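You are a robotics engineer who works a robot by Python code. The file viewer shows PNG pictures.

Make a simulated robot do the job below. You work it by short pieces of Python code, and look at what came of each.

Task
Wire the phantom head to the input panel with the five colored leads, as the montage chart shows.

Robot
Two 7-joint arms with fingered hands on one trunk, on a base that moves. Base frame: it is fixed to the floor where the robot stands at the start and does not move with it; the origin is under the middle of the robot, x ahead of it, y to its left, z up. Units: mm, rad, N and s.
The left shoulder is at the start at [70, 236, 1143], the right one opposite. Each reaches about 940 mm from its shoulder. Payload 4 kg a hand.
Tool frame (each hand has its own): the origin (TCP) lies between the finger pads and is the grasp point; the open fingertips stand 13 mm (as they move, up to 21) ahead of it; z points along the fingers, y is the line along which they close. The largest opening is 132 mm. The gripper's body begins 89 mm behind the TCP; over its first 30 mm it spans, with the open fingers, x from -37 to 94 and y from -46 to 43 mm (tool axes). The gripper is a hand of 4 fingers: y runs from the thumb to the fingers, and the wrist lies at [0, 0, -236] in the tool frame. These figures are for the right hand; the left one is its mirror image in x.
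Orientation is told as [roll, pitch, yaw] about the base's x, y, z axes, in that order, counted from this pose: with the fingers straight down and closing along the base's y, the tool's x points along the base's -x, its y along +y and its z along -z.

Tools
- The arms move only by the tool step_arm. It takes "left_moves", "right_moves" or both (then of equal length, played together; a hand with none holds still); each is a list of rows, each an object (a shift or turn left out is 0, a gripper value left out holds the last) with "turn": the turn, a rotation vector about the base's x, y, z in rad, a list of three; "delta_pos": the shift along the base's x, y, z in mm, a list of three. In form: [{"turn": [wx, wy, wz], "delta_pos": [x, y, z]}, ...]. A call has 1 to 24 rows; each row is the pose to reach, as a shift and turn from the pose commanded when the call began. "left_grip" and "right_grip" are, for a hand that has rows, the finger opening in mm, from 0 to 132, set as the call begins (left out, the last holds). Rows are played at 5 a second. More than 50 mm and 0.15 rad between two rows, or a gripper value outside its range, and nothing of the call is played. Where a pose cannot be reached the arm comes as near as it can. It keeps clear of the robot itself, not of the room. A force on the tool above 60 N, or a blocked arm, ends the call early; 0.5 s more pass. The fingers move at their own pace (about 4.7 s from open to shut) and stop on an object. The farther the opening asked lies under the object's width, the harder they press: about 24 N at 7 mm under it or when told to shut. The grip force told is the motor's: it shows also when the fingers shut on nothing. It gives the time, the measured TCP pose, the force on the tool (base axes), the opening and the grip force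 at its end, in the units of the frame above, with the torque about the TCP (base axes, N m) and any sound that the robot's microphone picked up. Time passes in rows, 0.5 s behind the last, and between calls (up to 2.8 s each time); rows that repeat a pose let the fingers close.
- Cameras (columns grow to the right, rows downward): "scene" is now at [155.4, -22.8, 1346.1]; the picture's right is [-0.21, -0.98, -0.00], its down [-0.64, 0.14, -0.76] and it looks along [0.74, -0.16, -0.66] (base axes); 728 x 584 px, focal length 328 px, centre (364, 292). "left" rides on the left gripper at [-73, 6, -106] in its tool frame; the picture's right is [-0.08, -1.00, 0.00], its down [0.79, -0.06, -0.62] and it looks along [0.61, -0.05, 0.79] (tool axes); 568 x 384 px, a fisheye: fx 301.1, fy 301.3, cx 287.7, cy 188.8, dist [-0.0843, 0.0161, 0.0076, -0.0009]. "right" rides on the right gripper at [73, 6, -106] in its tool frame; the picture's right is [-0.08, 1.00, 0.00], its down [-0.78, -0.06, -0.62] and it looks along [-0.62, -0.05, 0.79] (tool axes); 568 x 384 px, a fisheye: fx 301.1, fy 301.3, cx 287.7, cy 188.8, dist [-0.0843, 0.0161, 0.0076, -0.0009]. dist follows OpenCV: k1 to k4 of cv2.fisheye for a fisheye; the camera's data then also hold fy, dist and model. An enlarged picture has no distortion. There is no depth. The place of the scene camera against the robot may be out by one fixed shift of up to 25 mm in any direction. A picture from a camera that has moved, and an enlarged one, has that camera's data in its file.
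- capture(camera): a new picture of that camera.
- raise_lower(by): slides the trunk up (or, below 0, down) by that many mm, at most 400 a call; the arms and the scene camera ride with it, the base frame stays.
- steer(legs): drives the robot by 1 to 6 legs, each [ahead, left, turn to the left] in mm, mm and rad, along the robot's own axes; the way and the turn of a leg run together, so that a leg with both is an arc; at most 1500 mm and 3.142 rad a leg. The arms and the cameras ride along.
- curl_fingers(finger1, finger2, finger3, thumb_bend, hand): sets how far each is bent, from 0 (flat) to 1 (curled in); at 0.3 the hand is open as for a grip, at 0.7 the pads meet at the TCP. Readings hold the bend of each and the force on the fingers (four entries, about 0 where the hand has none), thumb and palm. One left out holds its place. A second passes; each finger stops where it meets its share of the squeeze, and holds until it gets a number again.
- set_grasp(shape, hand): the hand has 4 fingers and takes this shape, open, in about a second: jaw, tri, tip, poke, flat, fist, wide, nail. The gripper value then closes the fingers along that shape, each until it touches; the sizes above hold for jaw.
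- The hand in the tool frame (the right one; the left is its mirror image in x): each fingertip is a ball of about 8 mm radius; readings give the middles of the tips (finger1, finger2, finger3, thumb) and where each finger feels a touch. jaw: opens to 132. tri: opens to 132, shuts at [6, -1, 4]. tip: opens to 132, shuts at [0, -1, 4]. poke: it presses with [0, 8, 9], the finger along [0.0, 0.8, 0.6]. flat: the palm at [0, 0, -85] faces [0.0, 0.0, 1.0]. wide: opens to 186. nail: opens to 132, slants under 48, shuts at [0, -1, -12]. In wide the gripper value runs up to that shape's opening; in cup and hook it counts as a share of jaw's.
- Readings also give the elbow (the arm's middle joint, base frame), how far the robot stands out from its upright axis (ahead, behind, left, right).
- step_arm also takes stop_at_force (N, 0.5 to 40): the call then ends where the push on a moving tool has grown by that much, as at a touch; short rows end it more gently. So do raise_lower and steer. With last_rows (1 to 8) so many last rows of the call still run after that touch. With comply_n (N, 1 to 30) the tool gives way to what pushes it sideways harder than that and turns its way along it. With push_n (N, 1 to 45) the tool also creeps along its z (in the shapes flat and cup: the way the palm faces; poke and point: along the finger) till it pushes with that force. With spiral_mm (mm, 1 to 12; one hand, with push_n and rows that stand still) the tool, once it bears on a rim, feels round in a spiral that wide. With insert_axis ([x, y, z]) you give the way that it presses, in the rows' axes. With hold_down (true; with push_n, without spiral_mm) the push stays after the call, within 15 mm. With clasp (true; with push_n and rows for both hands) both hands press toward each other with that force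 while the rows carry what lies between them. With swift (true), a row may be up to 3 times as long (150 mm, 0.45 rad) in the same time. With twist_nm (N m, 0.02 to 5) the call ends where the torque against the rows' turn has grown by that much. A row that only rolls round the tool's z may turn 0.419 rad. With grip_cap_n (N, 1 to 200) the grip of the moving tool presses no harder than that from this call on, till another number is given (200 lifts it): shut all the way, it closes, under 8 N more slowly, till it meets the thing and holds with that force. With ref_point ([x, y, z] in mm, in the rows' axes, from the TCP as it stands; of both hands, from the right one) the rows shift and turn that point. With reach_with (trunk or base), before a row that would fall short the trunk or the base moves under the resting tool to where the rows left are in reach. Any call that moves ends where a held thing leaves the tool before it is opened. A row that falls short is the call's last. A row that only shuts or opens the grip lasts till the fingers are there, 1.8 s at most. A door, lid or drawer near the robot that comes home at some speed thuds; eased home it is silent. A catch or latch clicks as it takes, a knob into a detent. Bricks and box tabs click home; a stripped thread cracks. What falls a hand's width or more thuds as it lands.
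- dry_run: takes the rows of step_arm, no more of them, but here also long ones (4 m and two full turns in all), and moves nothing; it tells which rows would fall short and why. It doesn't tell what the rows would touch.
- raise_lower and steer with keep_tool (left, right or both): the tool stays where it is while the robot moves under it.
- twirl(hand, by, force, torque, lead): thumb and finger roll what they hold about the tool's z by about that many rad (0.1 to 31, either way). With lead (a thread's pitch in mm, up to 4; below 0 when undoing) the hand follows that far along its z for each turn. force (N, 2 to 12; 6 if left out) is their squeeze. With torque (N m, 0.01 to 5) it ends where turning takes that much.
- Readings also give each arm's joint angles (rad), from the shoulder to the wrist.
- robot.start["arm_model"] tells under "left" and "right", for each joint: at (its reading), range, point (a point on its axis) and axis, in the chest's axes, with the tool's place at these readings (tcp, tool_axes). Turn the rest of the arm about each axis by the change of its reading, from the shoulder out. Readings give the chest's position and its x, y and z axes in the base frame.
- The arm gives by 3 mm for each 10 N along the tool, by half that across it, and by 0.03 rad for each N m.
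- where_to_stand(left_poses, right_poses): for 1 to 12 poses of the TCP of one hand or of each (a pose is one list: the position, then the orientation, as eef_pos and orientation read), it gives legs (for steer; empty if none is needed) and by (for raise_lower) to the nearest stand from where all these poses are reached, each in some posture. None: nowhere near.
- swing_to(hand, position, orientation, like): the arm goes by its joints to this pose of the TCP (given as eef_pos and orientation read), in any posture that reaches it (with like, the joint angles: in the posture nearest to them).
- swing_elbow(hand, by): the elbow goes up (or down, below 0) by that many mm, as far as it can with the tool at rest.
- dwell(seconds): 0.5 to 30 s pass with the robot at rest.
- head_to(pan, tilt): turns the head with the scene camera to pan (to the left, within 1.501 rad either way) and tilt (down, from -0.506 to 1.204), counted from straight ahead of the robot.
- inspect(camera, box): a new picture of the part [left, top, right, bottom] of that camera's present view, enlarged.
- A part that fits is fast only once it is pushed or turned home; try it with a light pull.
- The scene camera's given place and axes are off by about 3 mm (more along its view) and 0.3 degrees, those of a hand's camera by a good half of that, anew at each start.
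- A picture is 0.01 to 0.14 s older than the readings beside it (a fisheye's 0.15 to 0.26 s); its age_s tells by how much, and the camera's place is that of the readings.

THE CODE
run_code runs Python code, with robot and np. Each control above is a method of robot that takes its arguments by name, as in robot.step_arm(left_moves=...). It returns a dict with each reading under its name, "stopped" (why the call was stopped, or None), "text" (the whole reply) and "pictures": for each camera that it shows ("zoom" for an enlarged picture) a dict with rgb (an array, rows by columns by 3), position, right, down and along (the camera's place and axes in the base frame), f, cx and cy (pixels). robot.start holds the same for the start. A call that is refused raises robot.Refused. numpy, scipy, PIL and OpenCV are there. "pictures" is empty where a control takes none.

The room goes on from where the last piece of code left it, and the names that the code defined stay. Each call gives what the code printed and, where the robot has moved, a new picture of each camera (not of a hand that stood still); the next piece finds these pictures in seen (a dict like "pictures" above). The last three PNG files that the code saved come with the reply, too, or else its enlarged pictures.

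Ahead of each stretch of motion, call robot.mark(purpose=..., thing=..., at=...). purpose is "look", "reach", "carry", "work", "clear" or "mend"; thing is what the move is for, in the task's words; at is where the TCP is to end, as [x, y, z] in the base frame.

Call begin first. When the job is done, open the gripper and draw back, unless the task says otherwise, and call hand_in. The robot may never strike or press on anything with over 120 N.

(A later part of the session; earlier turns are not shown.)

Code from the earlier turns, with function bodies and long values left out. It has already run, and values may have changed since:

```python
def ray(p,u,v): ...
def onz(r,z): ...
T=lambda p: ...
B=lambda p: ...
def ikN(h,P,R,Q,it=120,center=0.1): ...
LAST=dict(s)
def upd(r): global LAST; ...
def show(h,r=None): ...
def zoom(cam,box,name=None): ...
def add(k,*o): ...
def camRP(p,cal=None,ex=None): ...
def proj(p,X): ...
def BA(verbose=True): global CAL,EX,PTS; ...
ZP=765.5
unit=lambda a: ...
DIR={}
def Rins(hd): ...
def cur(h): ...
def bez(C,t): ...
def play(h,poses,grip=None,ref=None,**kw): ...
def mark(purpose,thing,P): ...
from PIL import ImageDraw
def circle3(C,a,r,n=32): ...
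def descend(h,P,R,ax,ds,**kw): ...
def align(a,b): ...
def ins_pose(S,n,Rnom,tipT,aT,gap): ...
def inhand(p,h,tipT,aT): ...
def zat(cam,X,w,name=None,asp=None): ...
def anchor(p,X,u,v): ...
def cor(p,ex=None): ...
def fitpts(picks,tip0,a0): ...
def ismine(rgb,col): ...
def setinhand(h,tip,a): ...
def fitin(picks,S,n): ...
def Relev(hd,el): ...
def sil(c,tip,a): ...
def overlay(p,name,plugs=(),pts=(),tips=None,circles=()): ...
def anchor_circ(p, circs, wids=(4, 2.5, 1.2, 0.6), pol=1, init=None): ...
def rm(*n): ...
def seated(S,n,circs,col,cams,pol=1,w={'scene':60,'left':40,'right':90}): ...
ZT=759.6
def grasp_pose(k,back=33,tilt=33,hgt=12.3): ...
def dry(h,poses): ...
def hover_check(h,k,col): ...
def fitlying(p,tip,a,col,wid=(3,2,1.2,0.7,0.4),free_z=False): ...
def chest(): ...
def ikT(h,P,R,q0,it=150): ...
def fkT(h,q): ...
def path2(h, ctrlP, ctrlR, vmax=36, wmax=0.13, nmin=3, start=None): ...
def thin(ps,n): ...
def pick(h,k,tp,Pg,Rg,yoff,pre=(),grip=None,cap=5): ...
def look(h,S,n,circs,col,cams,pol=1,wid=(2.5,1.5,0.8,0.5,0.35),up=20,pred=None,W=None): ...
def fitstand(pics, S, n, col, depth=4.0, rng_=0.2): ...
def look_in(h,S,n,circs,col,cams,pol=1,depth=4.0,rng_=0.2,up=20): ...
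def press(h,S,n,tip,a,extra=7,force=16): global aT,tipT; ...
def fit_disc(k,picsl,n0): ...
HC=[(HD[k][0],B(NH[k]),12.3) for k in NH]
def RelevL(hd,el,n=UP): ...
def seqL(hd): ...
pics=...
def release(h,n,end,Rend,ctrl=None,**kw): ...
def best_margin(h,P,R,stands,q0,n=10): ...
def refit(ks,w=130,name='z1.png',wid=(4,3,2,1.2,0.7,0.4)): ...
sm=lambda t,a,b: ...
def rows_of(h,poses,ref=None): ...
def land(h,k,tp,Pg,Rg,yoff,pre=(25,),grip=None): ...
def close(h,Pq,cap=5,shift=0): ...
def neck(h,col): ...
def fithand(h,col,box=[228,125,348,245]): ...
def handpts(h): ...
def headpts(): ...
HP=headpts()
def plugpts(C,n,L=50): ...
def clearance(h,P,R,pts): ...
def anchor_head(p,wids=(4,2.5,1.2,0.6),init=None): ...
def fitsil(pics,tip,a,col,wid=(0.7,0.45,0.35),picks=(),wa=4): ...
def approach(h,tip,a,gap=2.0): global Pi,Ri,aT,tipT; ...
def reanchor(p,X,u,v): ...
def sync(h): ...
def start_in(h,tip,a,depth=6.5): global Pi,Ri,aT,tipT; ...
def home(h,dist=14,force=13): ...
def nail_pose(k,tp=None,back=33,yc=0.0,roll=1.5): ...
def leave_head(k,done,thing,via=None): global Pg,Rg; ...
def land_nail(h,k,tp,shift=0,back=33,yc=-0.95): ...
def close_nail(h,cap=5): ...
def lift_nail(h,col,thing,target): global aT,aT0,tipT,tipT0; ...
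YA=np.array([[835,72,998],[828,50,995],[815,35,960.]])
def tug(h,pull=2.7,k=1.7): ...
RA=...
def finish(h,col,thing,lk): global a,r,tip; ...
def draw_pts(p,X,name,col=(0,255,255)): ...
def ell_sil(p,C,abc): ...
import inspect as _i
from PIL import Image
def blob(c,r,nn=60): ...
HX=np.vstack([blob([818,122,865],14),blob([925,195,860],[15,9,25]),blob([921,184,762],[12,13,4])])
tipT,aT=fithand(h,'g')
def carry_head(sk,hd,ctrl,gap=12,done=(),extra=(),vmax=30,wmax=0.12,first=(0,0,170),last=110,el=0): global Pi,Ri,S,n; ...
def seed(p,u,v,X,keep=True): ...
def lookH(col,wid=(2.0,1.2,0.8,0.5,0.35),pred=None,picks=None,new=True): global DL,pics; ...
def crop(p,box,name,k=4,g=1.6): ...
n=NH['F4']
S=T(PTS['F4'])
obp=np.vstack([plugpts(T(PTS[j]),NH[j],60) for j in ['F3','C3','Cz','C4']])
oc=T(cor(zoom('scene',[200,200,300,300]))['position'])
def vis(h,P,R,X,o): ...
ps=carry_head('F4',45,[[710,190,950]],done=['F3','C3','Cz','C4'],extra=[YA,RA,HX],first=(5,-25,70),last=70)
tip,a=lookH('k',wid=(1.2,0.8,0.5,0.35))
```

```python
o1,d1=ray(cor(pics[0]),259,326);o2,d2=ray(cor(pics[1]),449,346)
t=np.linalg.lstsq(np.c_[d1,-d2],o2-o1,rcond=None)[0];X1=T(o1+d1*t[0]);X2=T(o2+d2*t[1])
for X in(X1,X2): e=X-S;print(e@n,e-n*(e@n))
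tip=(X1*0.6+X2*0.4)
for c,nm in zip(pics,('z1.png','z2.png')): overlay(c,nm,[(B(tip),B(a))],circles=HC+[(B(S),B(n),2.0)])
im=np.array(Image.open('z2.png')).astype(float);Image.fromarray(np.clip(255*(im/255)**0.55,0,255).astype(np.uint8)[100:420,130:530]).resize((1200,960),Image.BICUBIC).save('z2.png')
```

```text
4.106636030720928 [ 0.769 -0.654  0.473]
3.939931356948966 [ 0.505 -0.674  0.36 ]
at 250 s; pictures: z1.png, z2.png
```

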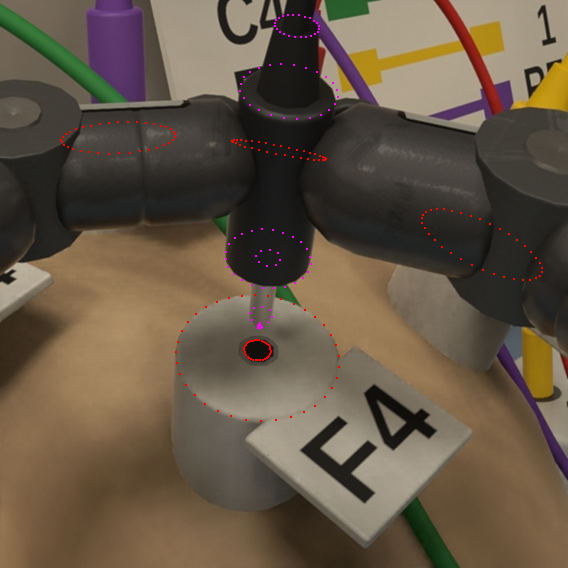

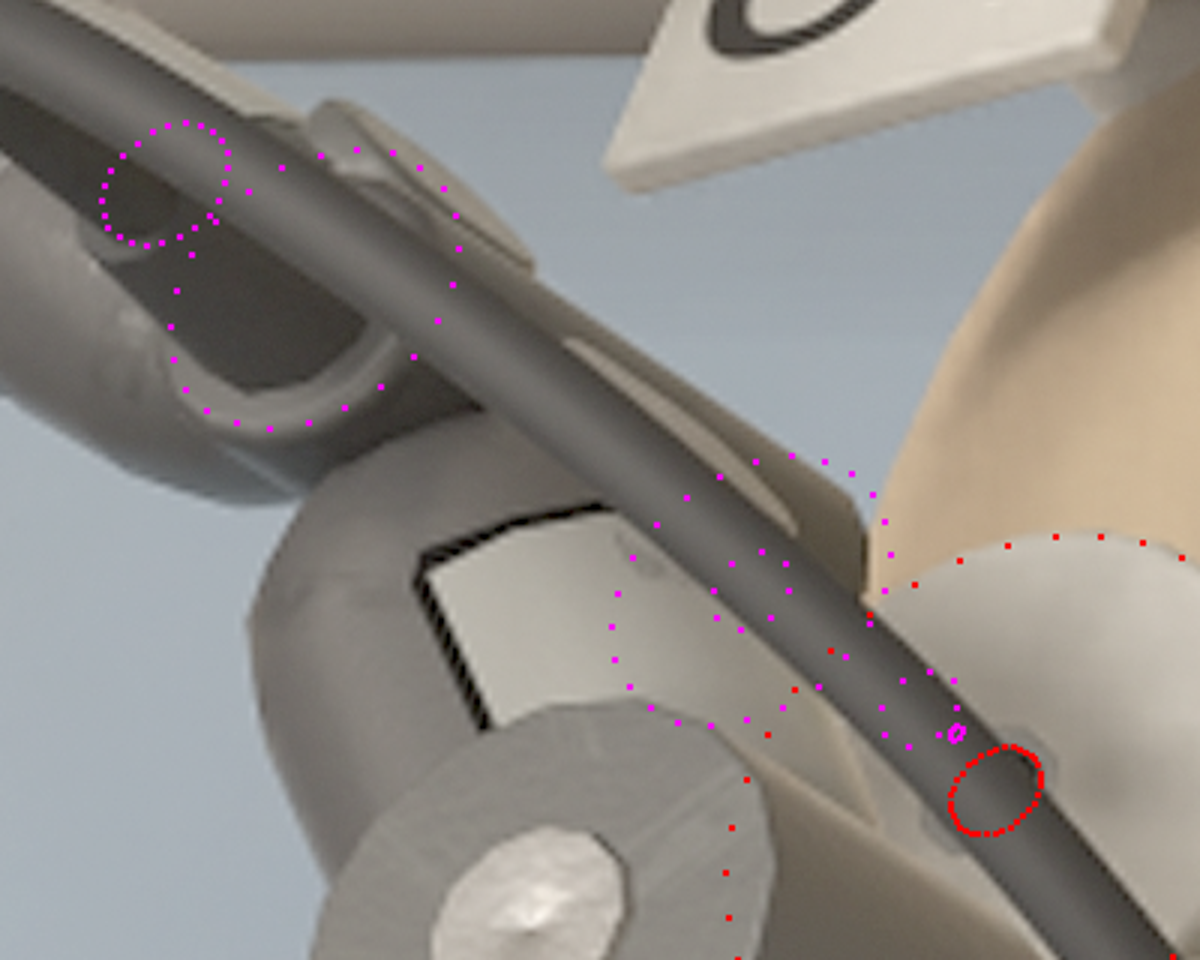

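```python
o1,d1=ray(cor(pics[0]),259,326);o2,d2=ray(cor(pics[1]),444,349.5)
t=np.linalg.lstsq(np.c_[d1,-d2],o2-o1,rcond=None)[0];X1=T(o1+d1*t[0]);X2=T(o2+d2*t[1])
tip=(X1*0.6+X2*0.4);e=tip-S;print(e@n,e-n*(e@n));DL=pics[0]['dpos'].copy()
finish('left','k','black lead in F4',lambda col,pred:lookH(col,pred=pred,wid=(1.2,0.8,0.5,0.35)))
```

```text
4.484697229887998 [ 0.293 -0.327  0.196]
t 252.6 stop None | T pos [853.9 153.4 968.6] ori [2.794, -1.119, 2.514] F(T) [-0.7 -0.4  1.6] tq [0.03, 0.06, -0.01] w 5.0 gf 19.8
   tips [[-23.0, 77.5, 4.1], [0.2, 10.0, -10.8], [23.5, 84.4, 0.5], [-0.8, -11.3, -13.8]] ff [0.0, 15.9, 0.0, 0.1, 17.0, 0.1] bend [0.27, 0.74, 0.19, 0.91] q [1.047, 0.958, -1.789, 1.496, 1.025, 0.571, 2.948]
    {'left_mean force': [-1.12, 0.27, 1.9], 'left_touch': [None, [0.0, 4.8, -9.8], None, [0.5, -5.6, -10.9]], 'right_mean force': [-0.37, -0.2, 0.2], "left joints allow a turn about the tool's z of": [6.109, -0.175]}
hand depth 6.7 Fn 2.2 Flat [-0.3 -0.3 -0.1]
scene anchor [0.83 0.31 0.06] inliers 196 of 227
left anchor [-2.73  1.06  0.89] inliers 52 of 52
edges [32, 26] med 0.024 dr [-0.026 -0.035  0.087] moved [ 0.64 -0.38 -2.19] [-0.016 -0.004 -0.006]
tip-S [ 2.43 -1.2  -6.24] along -6.79 lat [-0.27  0.04 -0.13] axis [ 0.382 -0.186 -0.905] err deg 1.0 | hand cam alone [ 3.63 -1.28 -6.01]
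t 255.3 stop stopped in row 11 (left hand): the force on the tool changed by as much as was asked; the commanded pose now lies on the row's line, as far along as the tool got | T pos [856.9 152.6 960.9] ori [2.783, -1.118, 2.52] F(T) [-4.1  0.1  4.6] tq [0.03, 0.01, 0.04] w 4.4 gf 20.0
   tips [[-23.0, 77.5, 4.1], [0.3, 9.5, -10.6], [23.5, 84.4, 0.5], [0.3, -12.9, -13.3]] ff [0.0, 15.8, 0.0, 0.1, 19.2, 0.0] bend [0.27, 0.74, 0.19, 0.91] q [0.963, 0.944, -1.674, 1.471, 0.967, 0.616, 2.918]
    {'left_touch': [None, [-0.6, 3.9, -9.0], None, [0.4, -5.8, -10.2]], "left joints allow a turn about the tool's z of": [6.109, -0.175], 'heard': 'snap', 'stopped in row 11 (left hand)': "the force on the tool changed by as much as was asked; the commanded pose now lies on the row's line, as far along as the tool got"}
moved 7.9 Fn 5.8 Flat [-1.8 -0.9 -0.6] heard snap
scene anchor [ 1.16  0.56 -0.26] inliers 186 of 219
left anchor [-3.18  1.26  0.37] inliers 41 of 41
edges [26, 27] med 0.038 dr [-0.034 -0.138  0.165] moved [-0.37 -0.02 -0.28] [-0.008 -0.005 -0.002]
tip-S [  5.2   -2.57 -12.87] along -14.11 lat [-0.41  0.   -0.18] axis [ 0.39  -0.187 -0.902] err deg 0.5 | hand cam alone [  5.77  -0.52 -14.26]
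at 255 s; pictures: scene, left, z1.png, z2.png
```

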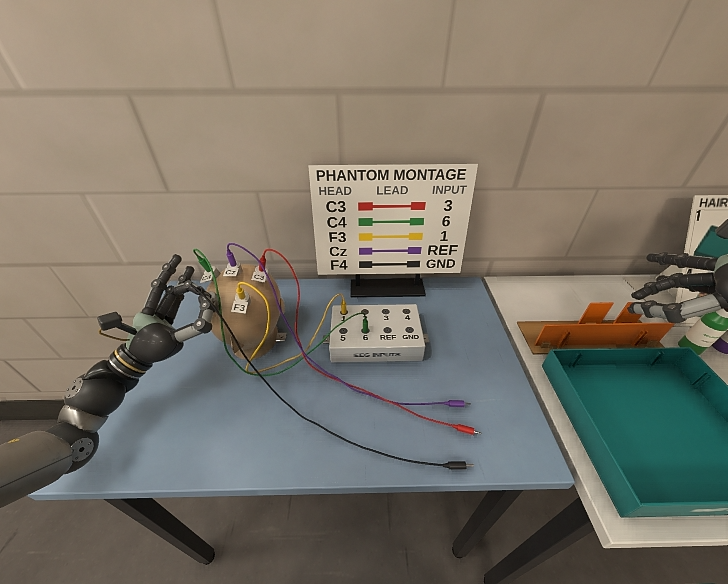

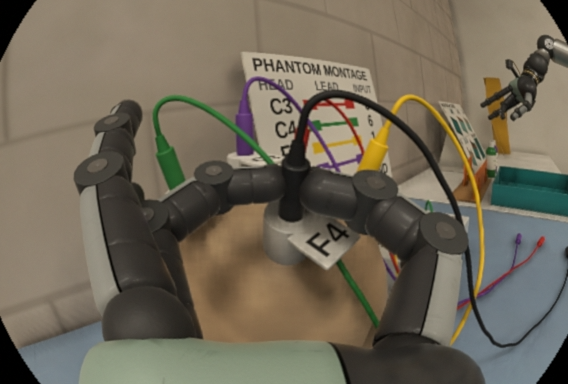

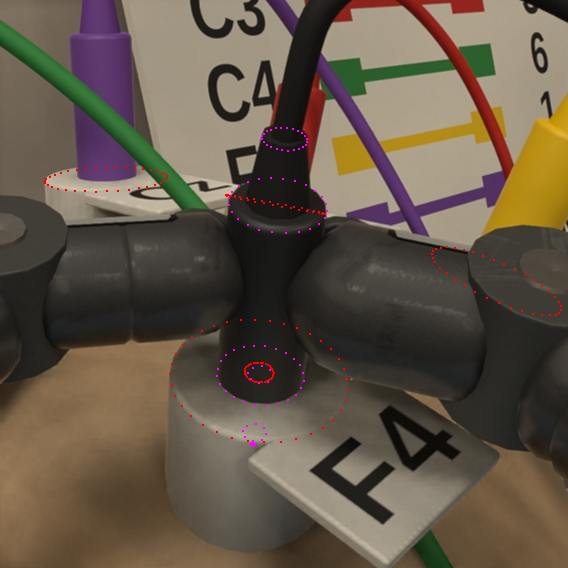

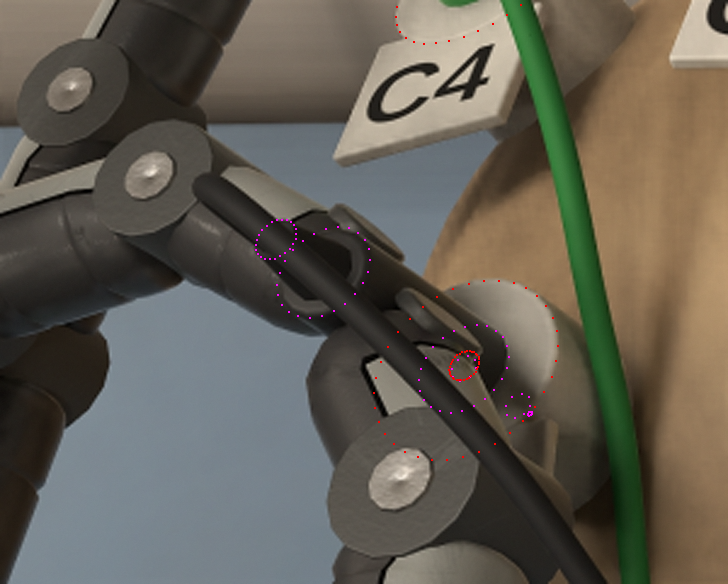

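```python
def fnow(h,k=5):
    Fs=[]
    for i in range(k): sync(h);Fs.append(LAST[h+'_force'])
    LAST[h+'_mean force']=np.mean(Fs,0).tolist();return T(np.mean(Fs,0))
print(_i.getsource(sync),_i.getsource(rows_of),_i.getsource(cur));F=fnow('left');print(F,F@n)
mark('work','black lead in F4, light pull on its plug',cur('left')[0]+n)
tug('left',pull=2.5,k=1.8);tip,a=lookH('k',pred=(B(S-n*14.2),B(-n)),wid=(1.2,0.8,0.5,0.35))
```

```text
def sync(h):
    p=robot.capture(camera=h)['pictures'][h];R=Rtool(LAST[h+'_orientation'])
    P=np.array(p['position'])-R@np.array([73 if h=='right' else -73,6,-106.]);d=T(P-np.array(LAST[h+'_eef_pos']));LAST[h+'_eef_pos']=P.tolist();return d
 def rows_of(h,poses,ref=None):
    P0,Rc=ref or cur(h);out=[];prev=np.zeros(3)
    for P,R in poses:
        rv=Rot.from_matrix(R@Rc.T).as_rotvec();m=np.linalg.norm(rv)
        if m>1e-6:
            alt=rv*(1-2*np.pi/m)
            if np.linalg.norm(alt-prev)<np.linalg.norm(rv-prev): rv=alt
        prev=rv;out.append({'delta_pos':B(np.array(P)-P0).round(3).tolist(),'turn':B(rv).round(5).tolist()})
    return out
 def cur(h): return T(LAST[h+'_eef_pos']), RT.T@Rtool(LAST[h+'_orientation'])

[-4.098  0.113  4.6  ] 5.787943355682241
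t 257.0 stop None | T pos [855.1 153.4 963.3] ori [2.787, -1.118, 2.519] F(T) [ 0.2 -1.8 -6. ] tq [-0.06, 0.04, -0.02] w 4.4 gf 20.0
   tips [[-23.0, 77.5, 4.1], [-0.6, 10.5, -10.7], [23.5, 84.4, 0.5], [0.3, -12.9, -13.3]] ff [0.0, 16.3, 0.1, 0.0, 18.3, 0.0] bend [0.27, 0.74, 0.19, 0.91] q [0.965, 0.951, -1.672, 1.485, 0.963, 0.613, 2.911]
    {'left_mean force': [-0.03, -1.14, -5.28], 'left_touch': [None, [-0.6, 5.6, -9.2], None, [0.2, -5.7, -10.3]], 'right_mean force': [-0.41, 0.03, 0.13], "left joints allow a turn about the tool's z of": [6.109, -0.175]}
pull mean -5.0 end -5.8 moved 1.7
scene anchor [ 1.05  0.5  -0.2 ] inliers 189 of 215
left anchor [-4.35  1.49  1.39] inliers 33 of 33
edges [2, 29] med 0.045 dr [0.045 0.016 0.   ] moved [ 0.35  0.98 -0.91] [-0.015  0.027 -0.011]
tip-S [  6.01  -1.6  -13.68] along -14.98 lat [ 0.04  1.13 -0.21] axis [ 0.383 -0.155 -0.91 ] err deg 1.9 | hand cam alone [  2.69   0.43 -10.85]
at 257 s; pictures: scene, z1.png, z2.png
```

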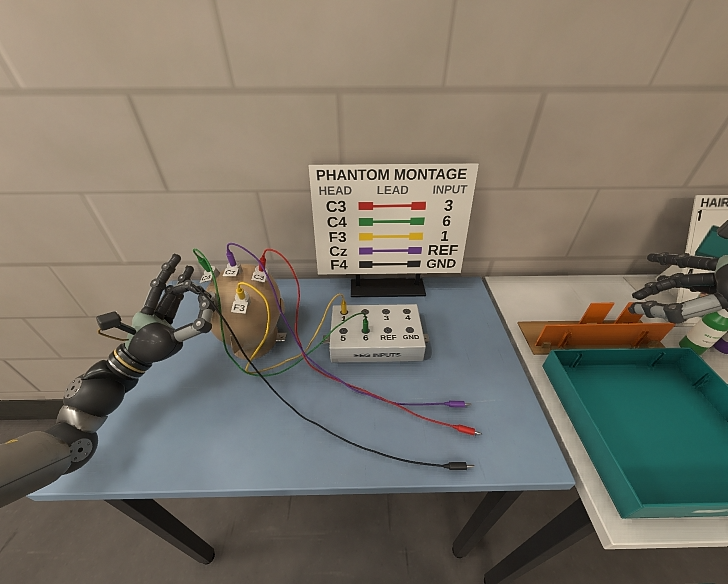

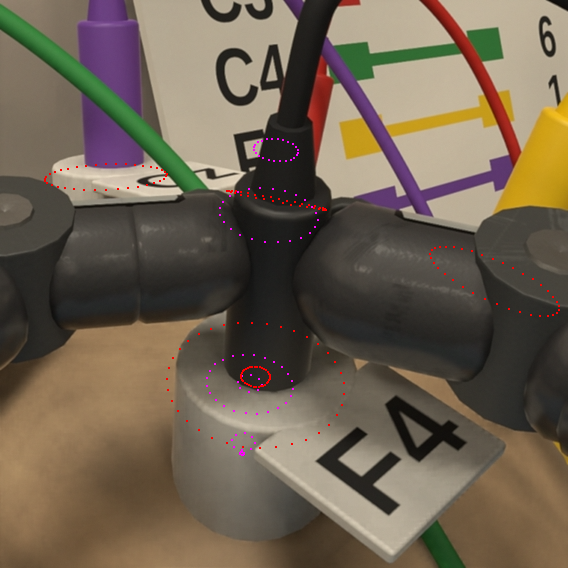

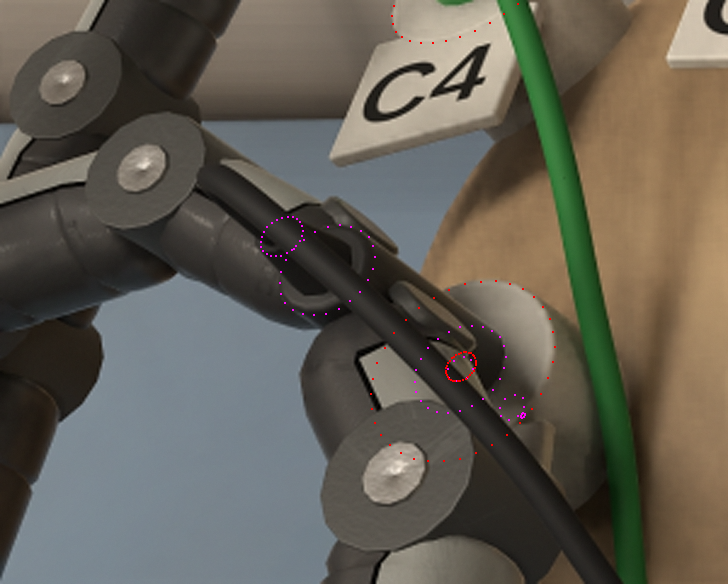

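```python
sync('left');P,R=cur('left');mark('clear','black lead in F4',[715,265,960])
r=play('left',[(P-n*1.3,R),(P-n*2.4,R)])
r=upd(robot.curl_fingers(finger1=0,finger3=0,hand='left'));show('left',r);print(r['text'][:600])
p=zoom('left',[208,125,368,285],'z1.png')
```

```text
t 257.8 stop None | T pos [854.8 153.4 962.9] ori [2.786, -1.115, 2.522] F(T) [-0.5  0.5 -1.1] tq [-0.02, -0.01, 0.02] w 4.5 gf 20.0
   tips [[-23.0, 77.5, 4.1], [0.3, 9.8, -11.2], [23.5, 84.4, 0.5], [0.3, -12.9, -13.3]] ff [0.0, 16.2, 0.0, 0.0, 17.3, 0.0] bend [0.27, 0.74, 0.19, 0.91] q [0.962, 0.948, -1.669, 1.48, 0.965, 0.614, 2.911]
    {'left_touch': [None, [0.4, 5.0, -9.2], None, [0.3, -5.9, -10.9]], "left joints allow a turn about the tool's z of": [6.109, -0.175]}
t 258.8 stop None | T pos [855.9 153.2 961.9] ori [2.787, -1.116, 2.52] F(T) [0.  0.4 0.3] tq [0.06, -0.01, 0.0] w 102.9 gf 16.4
   tips [[-22.9, 103.7, -11.6], [0.3, 9.8, -11.2], [22.6, 100.6, -10.6], [0.0, -12.4, -12.9]] ff [0.1, 15.5, 0.1, 0.0, 16.3, 0.0] bend [0.0, 0.74, 0.03, 0.9] q [0.963, 0.949, -1.67, 1.48, 0.963, 0.614, 2.911]
time_s: 258.8
left_eef_pos: [869.4, -14.4, 961.9]
left_orientation: [2.787, -1.116, 2.52]
left_force: [0.1, 0.4, 0.3]
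left_mean force: [-0.06, 0.24, 0.22]
left_ft_torque: [0.06, -0.01, 0.0]
left_width: 102.9
left_grasp_force: 16.4
left_shape: fingers
left_bend: [0.0, 0.74, 0.03, 0.9]
left_finger forces: [0.1, 15.5, 0.1, 0.0, 16.3, 0.0]
left_fingertips: [[-22.9, 103.7, -11.6], [0.3, 9.8, -11.2], [22.6, 100.6, -10.6], [0.0, -12.4, -12.9]]
left_touch: [-, [1.1, 5.2, -8.5], -, [0.3, -8.1, -11.4]]
left_joint angles: [0.963, 0.949, -1.67, 1.48, 0.963, 0.614, 2.911]
left_elbow: [490.5, 314.3, 1012.1]
at 259 s; pictures: scene, left, z1.png
```

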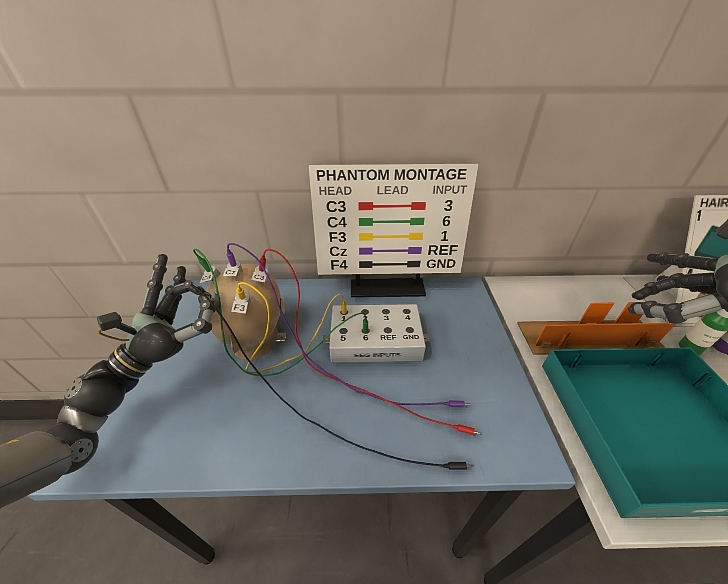

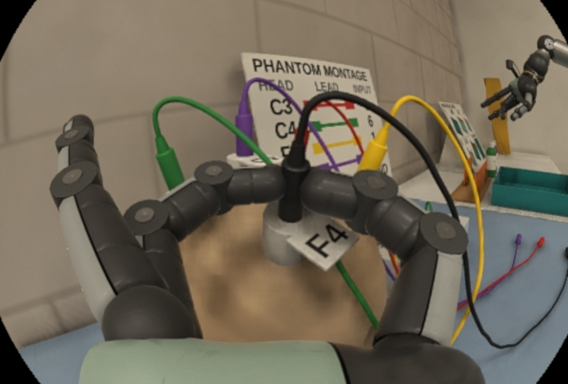

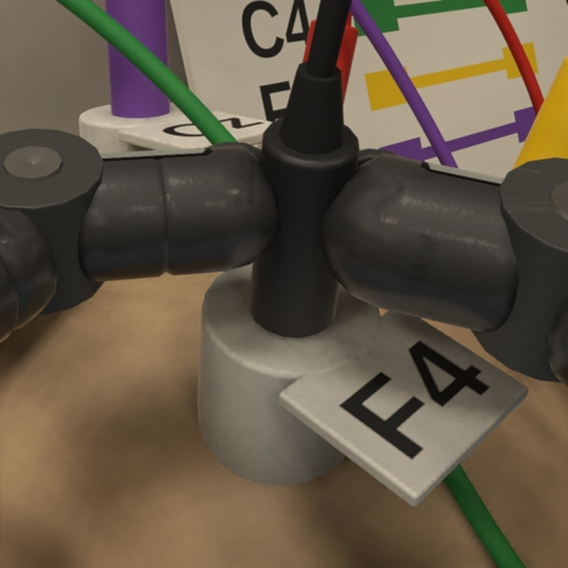

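```python
sync('left');P,R=cur('left');bk=-R[:,2]
r=play('left',[(P,R)],grip=22);print(r['left_shape'])
if r['left_shape']=='nail' and r['left_width']>17:
    sync('left');P,R=cur('left');Re=RelevL(30,18)
    ps=path2('left',[P+bk*80+n*20,np.array([715,265,960.])],[R,R,Re],vmax=30,wmax=0.1)
    ob=np.vstack([HP,HX,obp]);cl=[round(clearance('left',p_,R_,ob)[0]) for p_,R_ in ps];print(cl)
    rr=dry('left',ps)
    if rr['text'].startswith('every'): r=play('left',ps);sync('left')
q=zat('scene',T(PTS['Cz'])+[-45,0,-10],120,'z1.png');q=zoom('scene',[400,375,520,485],'z2.png')
```

```text
t 260.5 stop None | T pos [856.3 153.4 961.6] ori [2.786, -1.118, 2.518] F(T) [-0.1  0.4  0.8] tq [0.0, 0.03, 0.01] w 23.6 gf 0.1
   tips [[-22.9, 103.7, -11.6], [0.9, 18.7, -11.1], [23.1, 100.5, -11.0], [-0.3, -21.3, -12.7]] ff [0.0, 0.0, 0.0, 0.0, 0.0, 0.0] bend [0.0, 0.69, 0.02, 0.52] q [0.962, 0.948, -1.67, 1.478, 0.963, 0.616, 2.913]
    {'left_mean force': [-0.45, 0.36, 0.31], 'right_mean force': [0.22, -0.17, 0.02], "left joints allow a turn about the tool's z of": [6.109, -0.175]}
nail
[9, 15, 33, 57, 78, 96, 109, 120, 128, 134, 139, 141, 142]
every row is in reach
t 263.5 stop None | T pos [713.6 268.4 960.6] ori [0.008, -1.262, -1.245] F(T) [0.1 0.1 0.1] tq [-0.01, 0.0, -0.03] w 23.5 gf 0.1
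   tips [[-22.9, 103.7, -11.6], [0.9, 18.7, -11.1], [23.0, 100.5, -10.6], [-0.3, -21.3, -12.7]] ff [0.1, 0.1, 0.0, 0.0, 0.0, 0.0] bend [0.0, 0.69, 0.02, 0.52] q [1.372, 1.559, -1.588, 1.803, -0.372, 0.895, 2.634]
    {"left joints allow a turn about the tool's z of": [5.585, -0.349]}
at 263 s; pictures: scene, left, z1.png, z2.png
```

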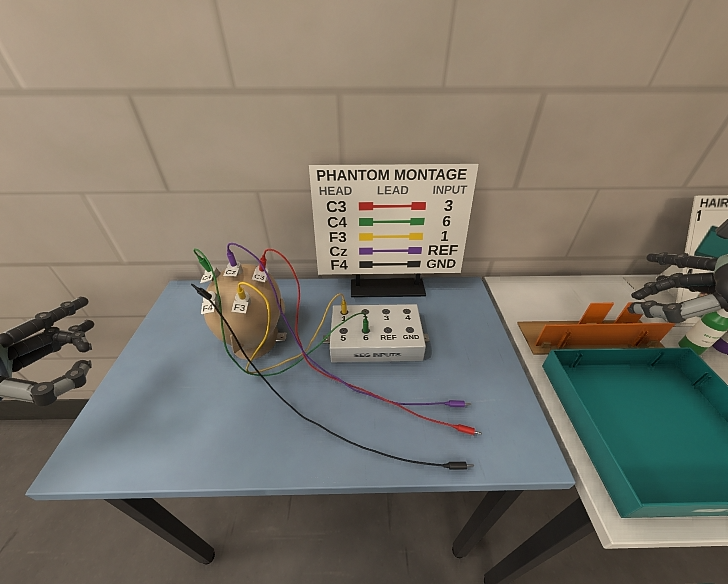

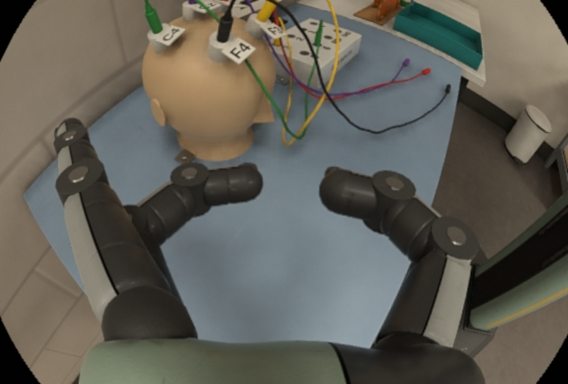

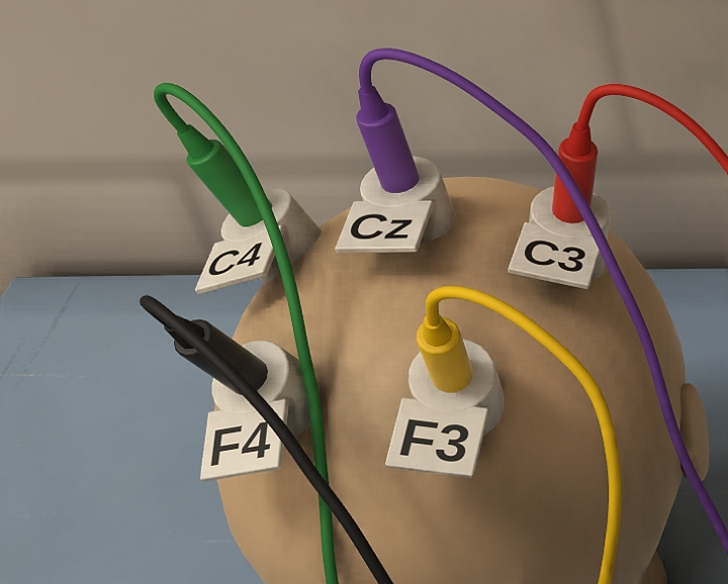

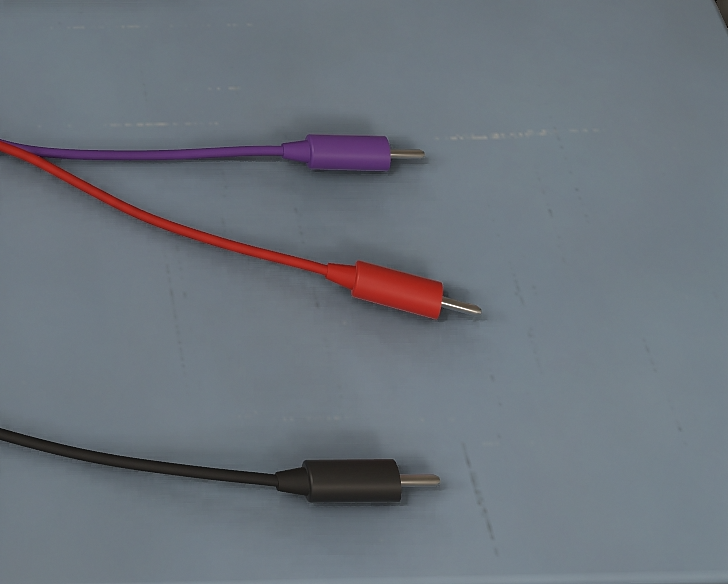

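```python
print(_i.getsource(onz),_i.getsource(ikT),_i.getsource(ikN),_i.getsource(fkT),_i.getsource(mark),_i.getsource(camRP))
c=cor(q)
for k,t_,b_ in(('pR',(425,153),(283,151)),('rR',(482,311),(328,271)),('kR',(441,481),(277,481))):
    X=onz(c,*t_,ZP);Y=onz(c,*b_,ZP);PTS[k]=X;DIR[k]=T(unit(X-Y));print(k,T(X),DIR[k],np.linalg.norm(X-Y))
refit(['pR','rR','kR'],w=130,name='z1.png')
zoom('scene',[270,310,420,430],'z2.png');zoom('left',[260,10,460,150],'z3.png')
```

```text
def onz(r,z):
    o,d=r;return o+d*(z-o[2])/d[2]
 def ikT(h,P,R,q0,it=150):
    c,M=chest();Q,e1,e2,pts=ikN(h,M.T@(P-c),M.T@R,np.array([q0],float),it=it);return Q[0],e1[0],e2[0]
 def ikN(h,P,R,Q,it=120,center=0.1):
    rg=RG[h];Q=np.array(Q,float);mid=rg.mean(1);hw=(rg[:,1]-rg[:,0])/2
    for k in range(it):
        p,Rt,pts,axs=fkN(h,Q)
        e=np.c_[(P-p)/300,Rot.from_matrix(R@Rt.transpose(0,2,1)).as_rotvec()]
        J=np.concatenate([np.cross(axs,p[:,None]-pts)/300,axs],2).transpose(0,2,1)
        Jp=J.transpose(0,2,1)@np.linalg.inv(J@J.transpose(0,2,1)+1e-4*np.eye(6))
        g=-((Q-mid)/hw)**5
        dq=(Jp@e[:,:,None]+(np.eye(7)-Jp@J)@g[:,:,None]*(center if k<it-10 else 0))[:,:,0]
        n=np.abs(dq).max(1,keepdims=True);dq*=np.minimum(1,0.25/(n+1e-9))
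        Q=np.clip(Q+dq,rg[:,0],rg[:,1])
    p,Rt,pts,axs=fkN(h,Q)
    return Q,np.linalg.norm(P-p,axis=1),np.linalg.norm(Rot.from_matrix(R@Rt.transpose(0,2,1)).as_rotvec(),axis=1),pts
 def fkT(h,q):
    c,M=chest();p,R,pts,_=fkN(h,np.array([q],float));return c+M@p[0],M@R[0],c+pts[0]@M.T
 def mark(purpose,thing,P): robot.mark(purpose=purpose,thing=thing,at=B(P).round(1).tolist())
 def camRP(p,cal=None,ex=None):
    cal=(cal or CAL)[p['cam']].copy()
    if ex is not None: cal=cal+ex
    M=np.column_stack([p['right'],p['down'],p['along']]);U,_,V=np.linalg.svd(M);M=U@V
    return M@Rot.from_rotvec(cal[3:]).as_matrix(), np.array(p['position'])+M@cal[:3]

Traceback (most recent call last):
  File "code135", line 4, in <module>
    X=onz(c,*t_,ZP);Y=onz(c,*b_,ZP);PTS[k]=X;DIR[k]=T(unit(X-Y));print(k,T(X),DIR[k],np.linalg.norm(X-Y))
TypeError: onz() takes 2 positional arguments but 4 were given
at 263 s; pictures: none, as the robot has not moved
```

```python
for k,t_,b_ in(('pR',(425,153),(283,151)),('rR',(482,311),(328,271)),('kR',(441,481),(277,481))):
    X=onz(ray(c,*t_),ZP);Y=onz(ray(c,*b_),ZP);PTS[k]=X;DIR[k]=T(unit(X-Y));print(k,T(X),DIR[k],np.linalg.norm(X-Y))
refit(['pR','rR','kR'],w=130,name='z1.png')
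zoom('scene',[270,310,420,430],'z2.png');zoom('left',[260,10,460,150],'z3.png')
```

```text
pR [ 736.978 -333.214  765.5  ] [-0.034 -0.999  0.   ] 51.07026622637236
rR [ 678.717 -336.818  765.5  ] [-0.293 -0.956  0.   ] 50.731238946633646
kR [ 625.112 -308.268  765.5  ] [-0.019 -1.     0.   ] 51.14256959960301
lying fit: n 79 moved [-0.68  0.12  0.  ] dir [-0.05  -0.999  0.   ]
pR [ 736.3 -333.1  765.5] [-0.05  -0.999  0.   ]
lying fit: n 79 moved [-0.52  0.16  0.  ] dir [-0.303 -0.953  0.   ]
rR [ 678.2 -336.7  765.5] [-0.303 -0.953  0.   ]
lying fit: n 77 moved [ 0.52  0.1  -0.01] dir [-0.006 -1.     0.   ]
kR [ 625.6 -308.2  765.5] [-0.006 -1.     0.   ]
at 263 s; pictures: z1.png, z2.png, z3.png
```

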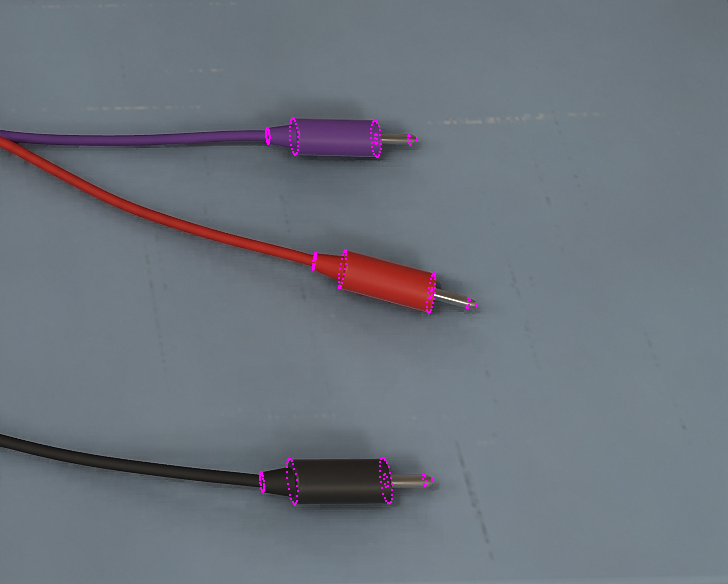

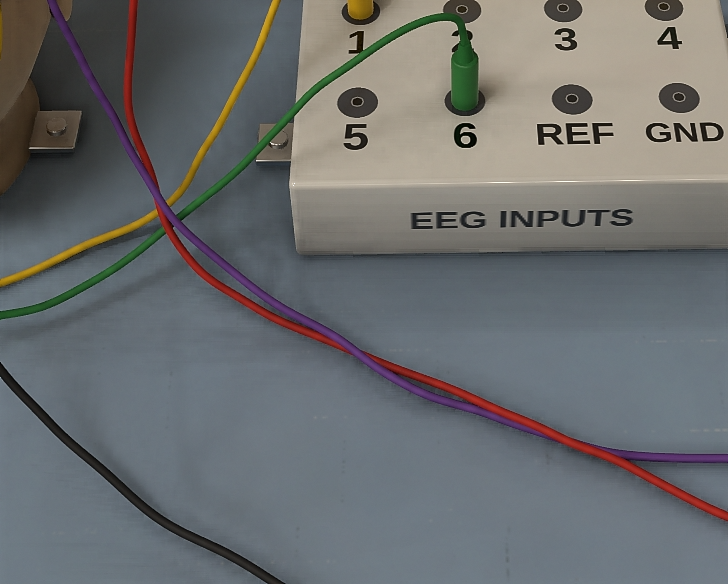

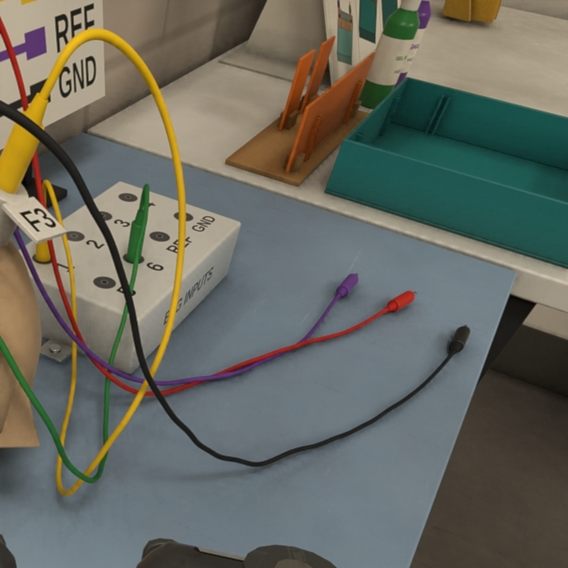

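```python
sync('left')
pa=zoom('scene',[0,285,130,415],'z1.png');pb=robot.capture(camera='left')['pictures']['left'];pb['cam']='left';Image.fromarray(pb['rgb']).resize((1420,960),Image.BICUBIC).save('z2.png')
pc=zoom('scene',[620,240,728,330],'z3.png');print(pa['rgb'].shape,cur('left'),LAST['right_fingertips'])
P,R=cur('left');H=handpts('left')
im=Image.open('z1.png').convert('RGB');d=ImageDraw.Draw(im)
for X in ([0,-33,-85],[0,-56,-44],[0,-36,-17],[0,-21.3,-12.7],[0,31,-88],[0,52,-46],[0,35,-16],[0,18.7,-11],[23,62,-54],[23,85,-30],[23,100.5,-10.6],[-23,62,-54],[-23,85,-30],[-23,103.7,-11.6]):
    u,v=proj(cor(pa),B(P+R@np.array(X,float)));d.ellipse([u-2,v-2,u+2,v+2],fill=(255,255,0))
im.resize((im.width*2,im.height*2),Image.BICUBIC).save('z1.png')
```

```text
(584, 728, 3) (array([714.081, 266.11 , 959.625]), array([[-0.151,  0.864,  0.48 ],
       [ 0.264,  0.503, -0.823],
       [-0.953,  0.002, -0.304]])) [[22.8, 102.3, -13.2], [0.1, 19.2, 5.4], [-23.2, 102.4, -12.3], [0.2, -21.6, 2.9]]
at 263 s; pictures: z2.png, z3.png, z1.png
```

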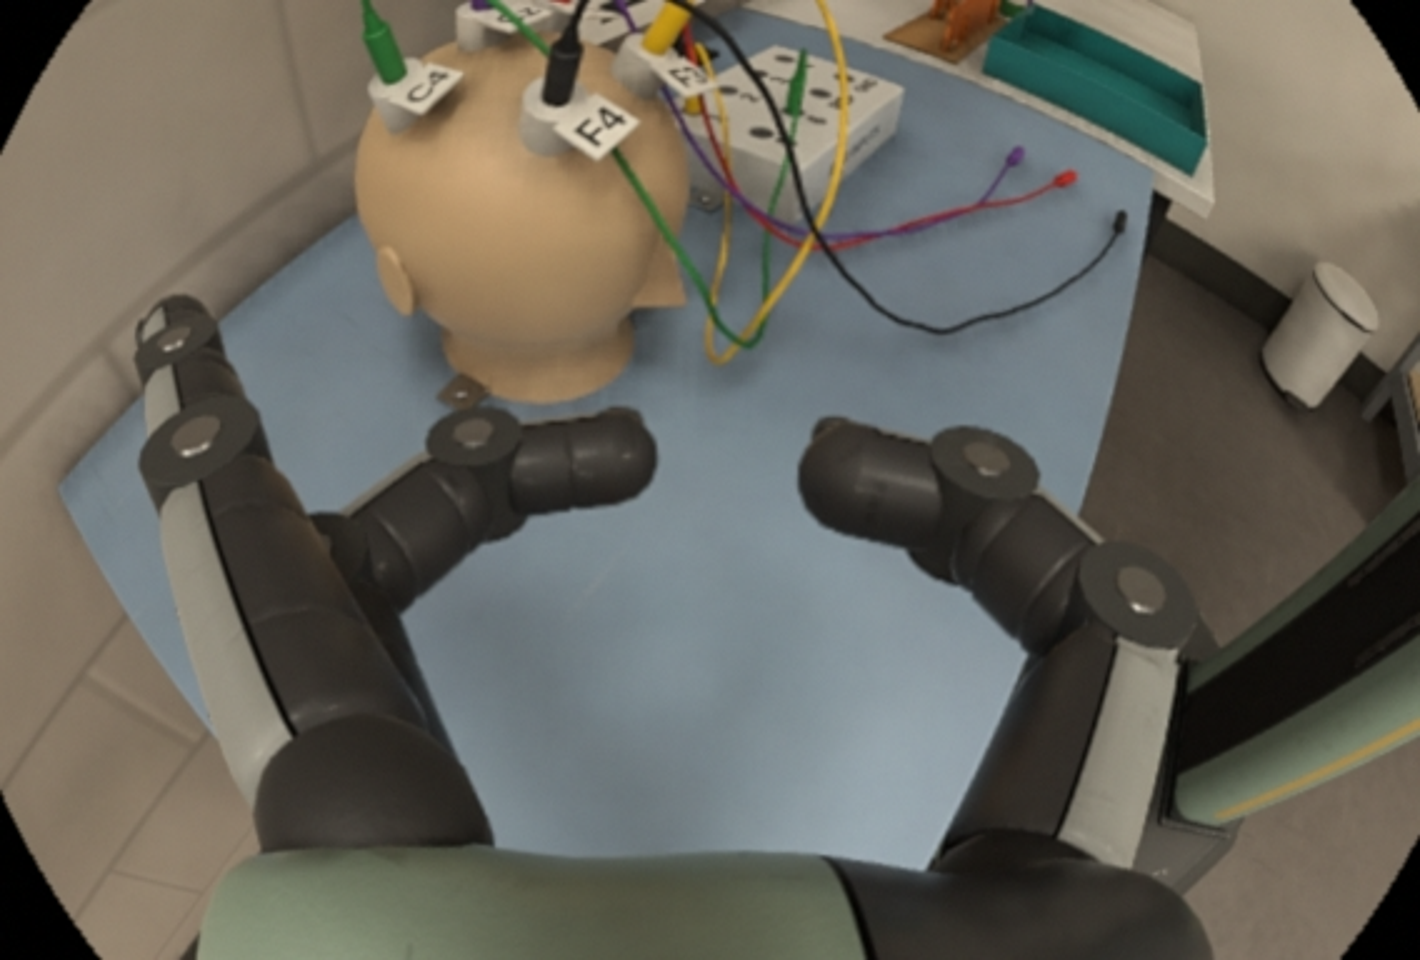

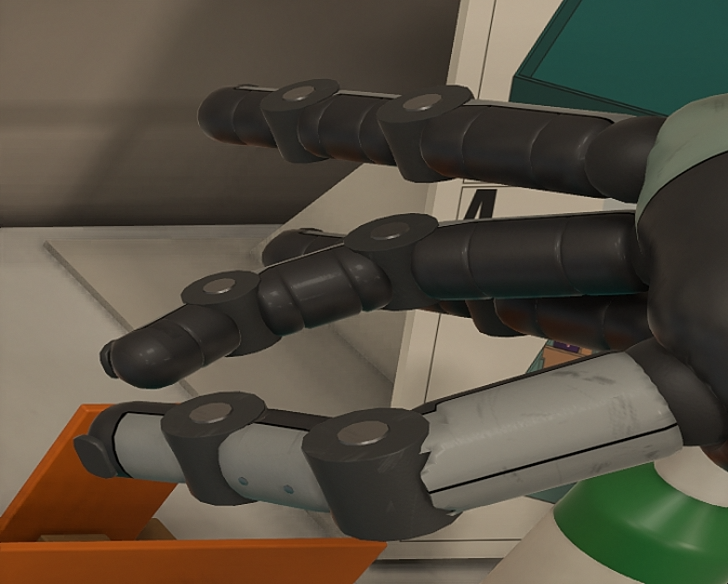

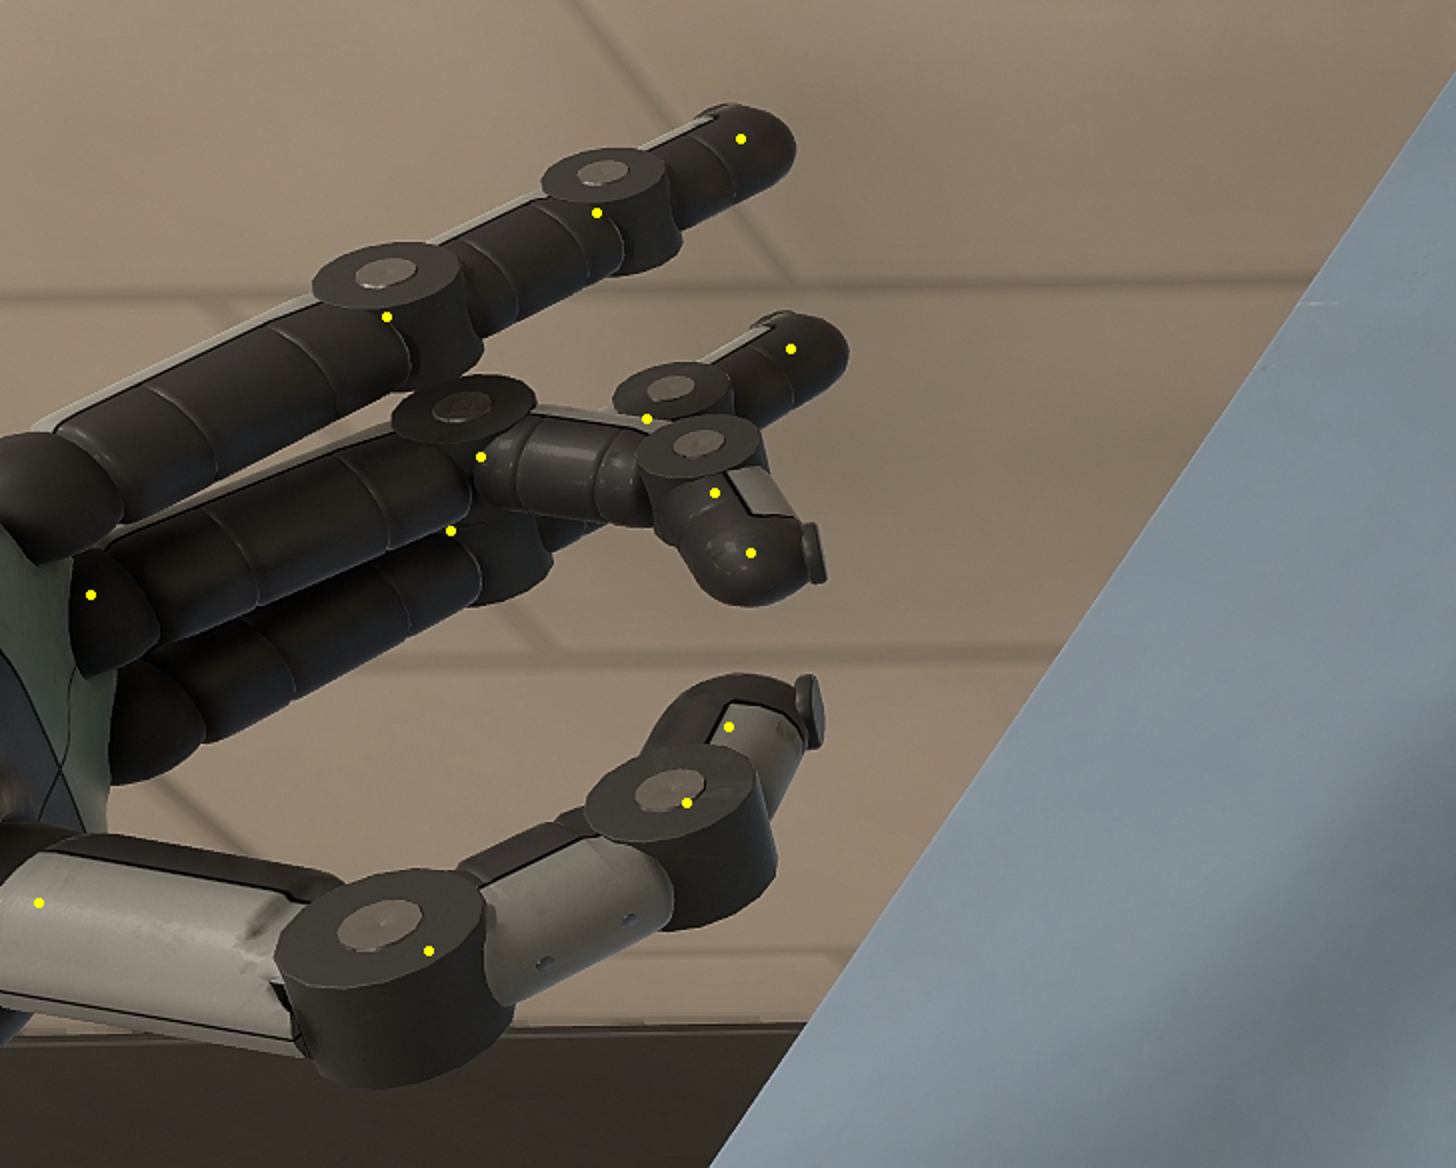

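```python
def tri2(p1,u1,p2,u2):
    o1,d1=ray(cor(p1),*u1);o2,d2=ray(cor(p2),*u2);t=np.linalg.lstsq(np.c_[d1,-d2],o2-o1,rcond=None)[0];return T(o1+d1*t[0]),T(o2+d2*t[1]),t[0]
ca=cor(pa)
for nm,u1,u2,wpx in(('iPIP',(386,273),(196,437),150),('iDIP',(603,172),(175,340),124),('fDIP',(700,443),(474,433),124),('tDIP',(671,789),(986,458),172),('tPIP',(380,924),(1141,589),209),('ftip',(748,552),(609,456),112),('ttip',(745,735),(852,480),130)):
    X1,X2,t=tri2(pa,np.array(u1)/2,pb,np.array(u2)/2.5);print(nm,(R.T@(X1-P)).round(1),(R.T@(X2-P)).round(1),'dia',(wpx/2*((B(X1)-ca['position'])@ca['along'])/ca['f']).round(1))
for nm,uv in dict(bin_fl=(626,516),bin_bl=(550,350),bin_bl2=(544,366),or_l=(533,352),or_bl=(518,323),tab_fr=(573,485),tab_br=(484,277)).items():
    p=robot.capture(camera='scene')['pictures']['scene'];p['cam']='scene';print(nm,T(onz(ray(cor(p),*uv),ZT)).round())
pz=zoom('left',[260,10,460,150]);ps_=zoom('scene',[500,270,650,390],'z1.png')
```

```text
iPIP [-31.1  62.9 -52.9] [-30.9  62.8 -52.9] dia 24.0
iDIP [-30.5  86.6 -28.1] [-29.7  86.1 -28. ] dia 21.1
fDIP [ -7.1  39.8 -17.2] [ -7.2  39.9 -17.1] dia 20.5
tDIP [ -8.2 -40.9 -17.6] [ -8.7 -40.3 -16.9] dia 25.4
tPIP [ -9.1 -58.1 -47.3] [ -9.4 -57.4 -46.2] dia 28.9
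ftip [  0.2  19.2 -11.5] [  0.   19.4 -11.4] dia 18.3
ttip [  2.4 -21.1 -11.1] [  2.2 -20.8 -10.8] dia 20.2
bin_fl [ 551. -519.  760.]
bin_bl [ 869. -546.  760.]
bin_bl2 [ 826. -514.  760.]
or_l [ 864. -506.  760.]
or_bl [ 953. -506.  760.]
tab_fr [ 595. -460.  760.]
tab_br [1135. -477.  760.]
at 263 s; pictures: z1.png
```

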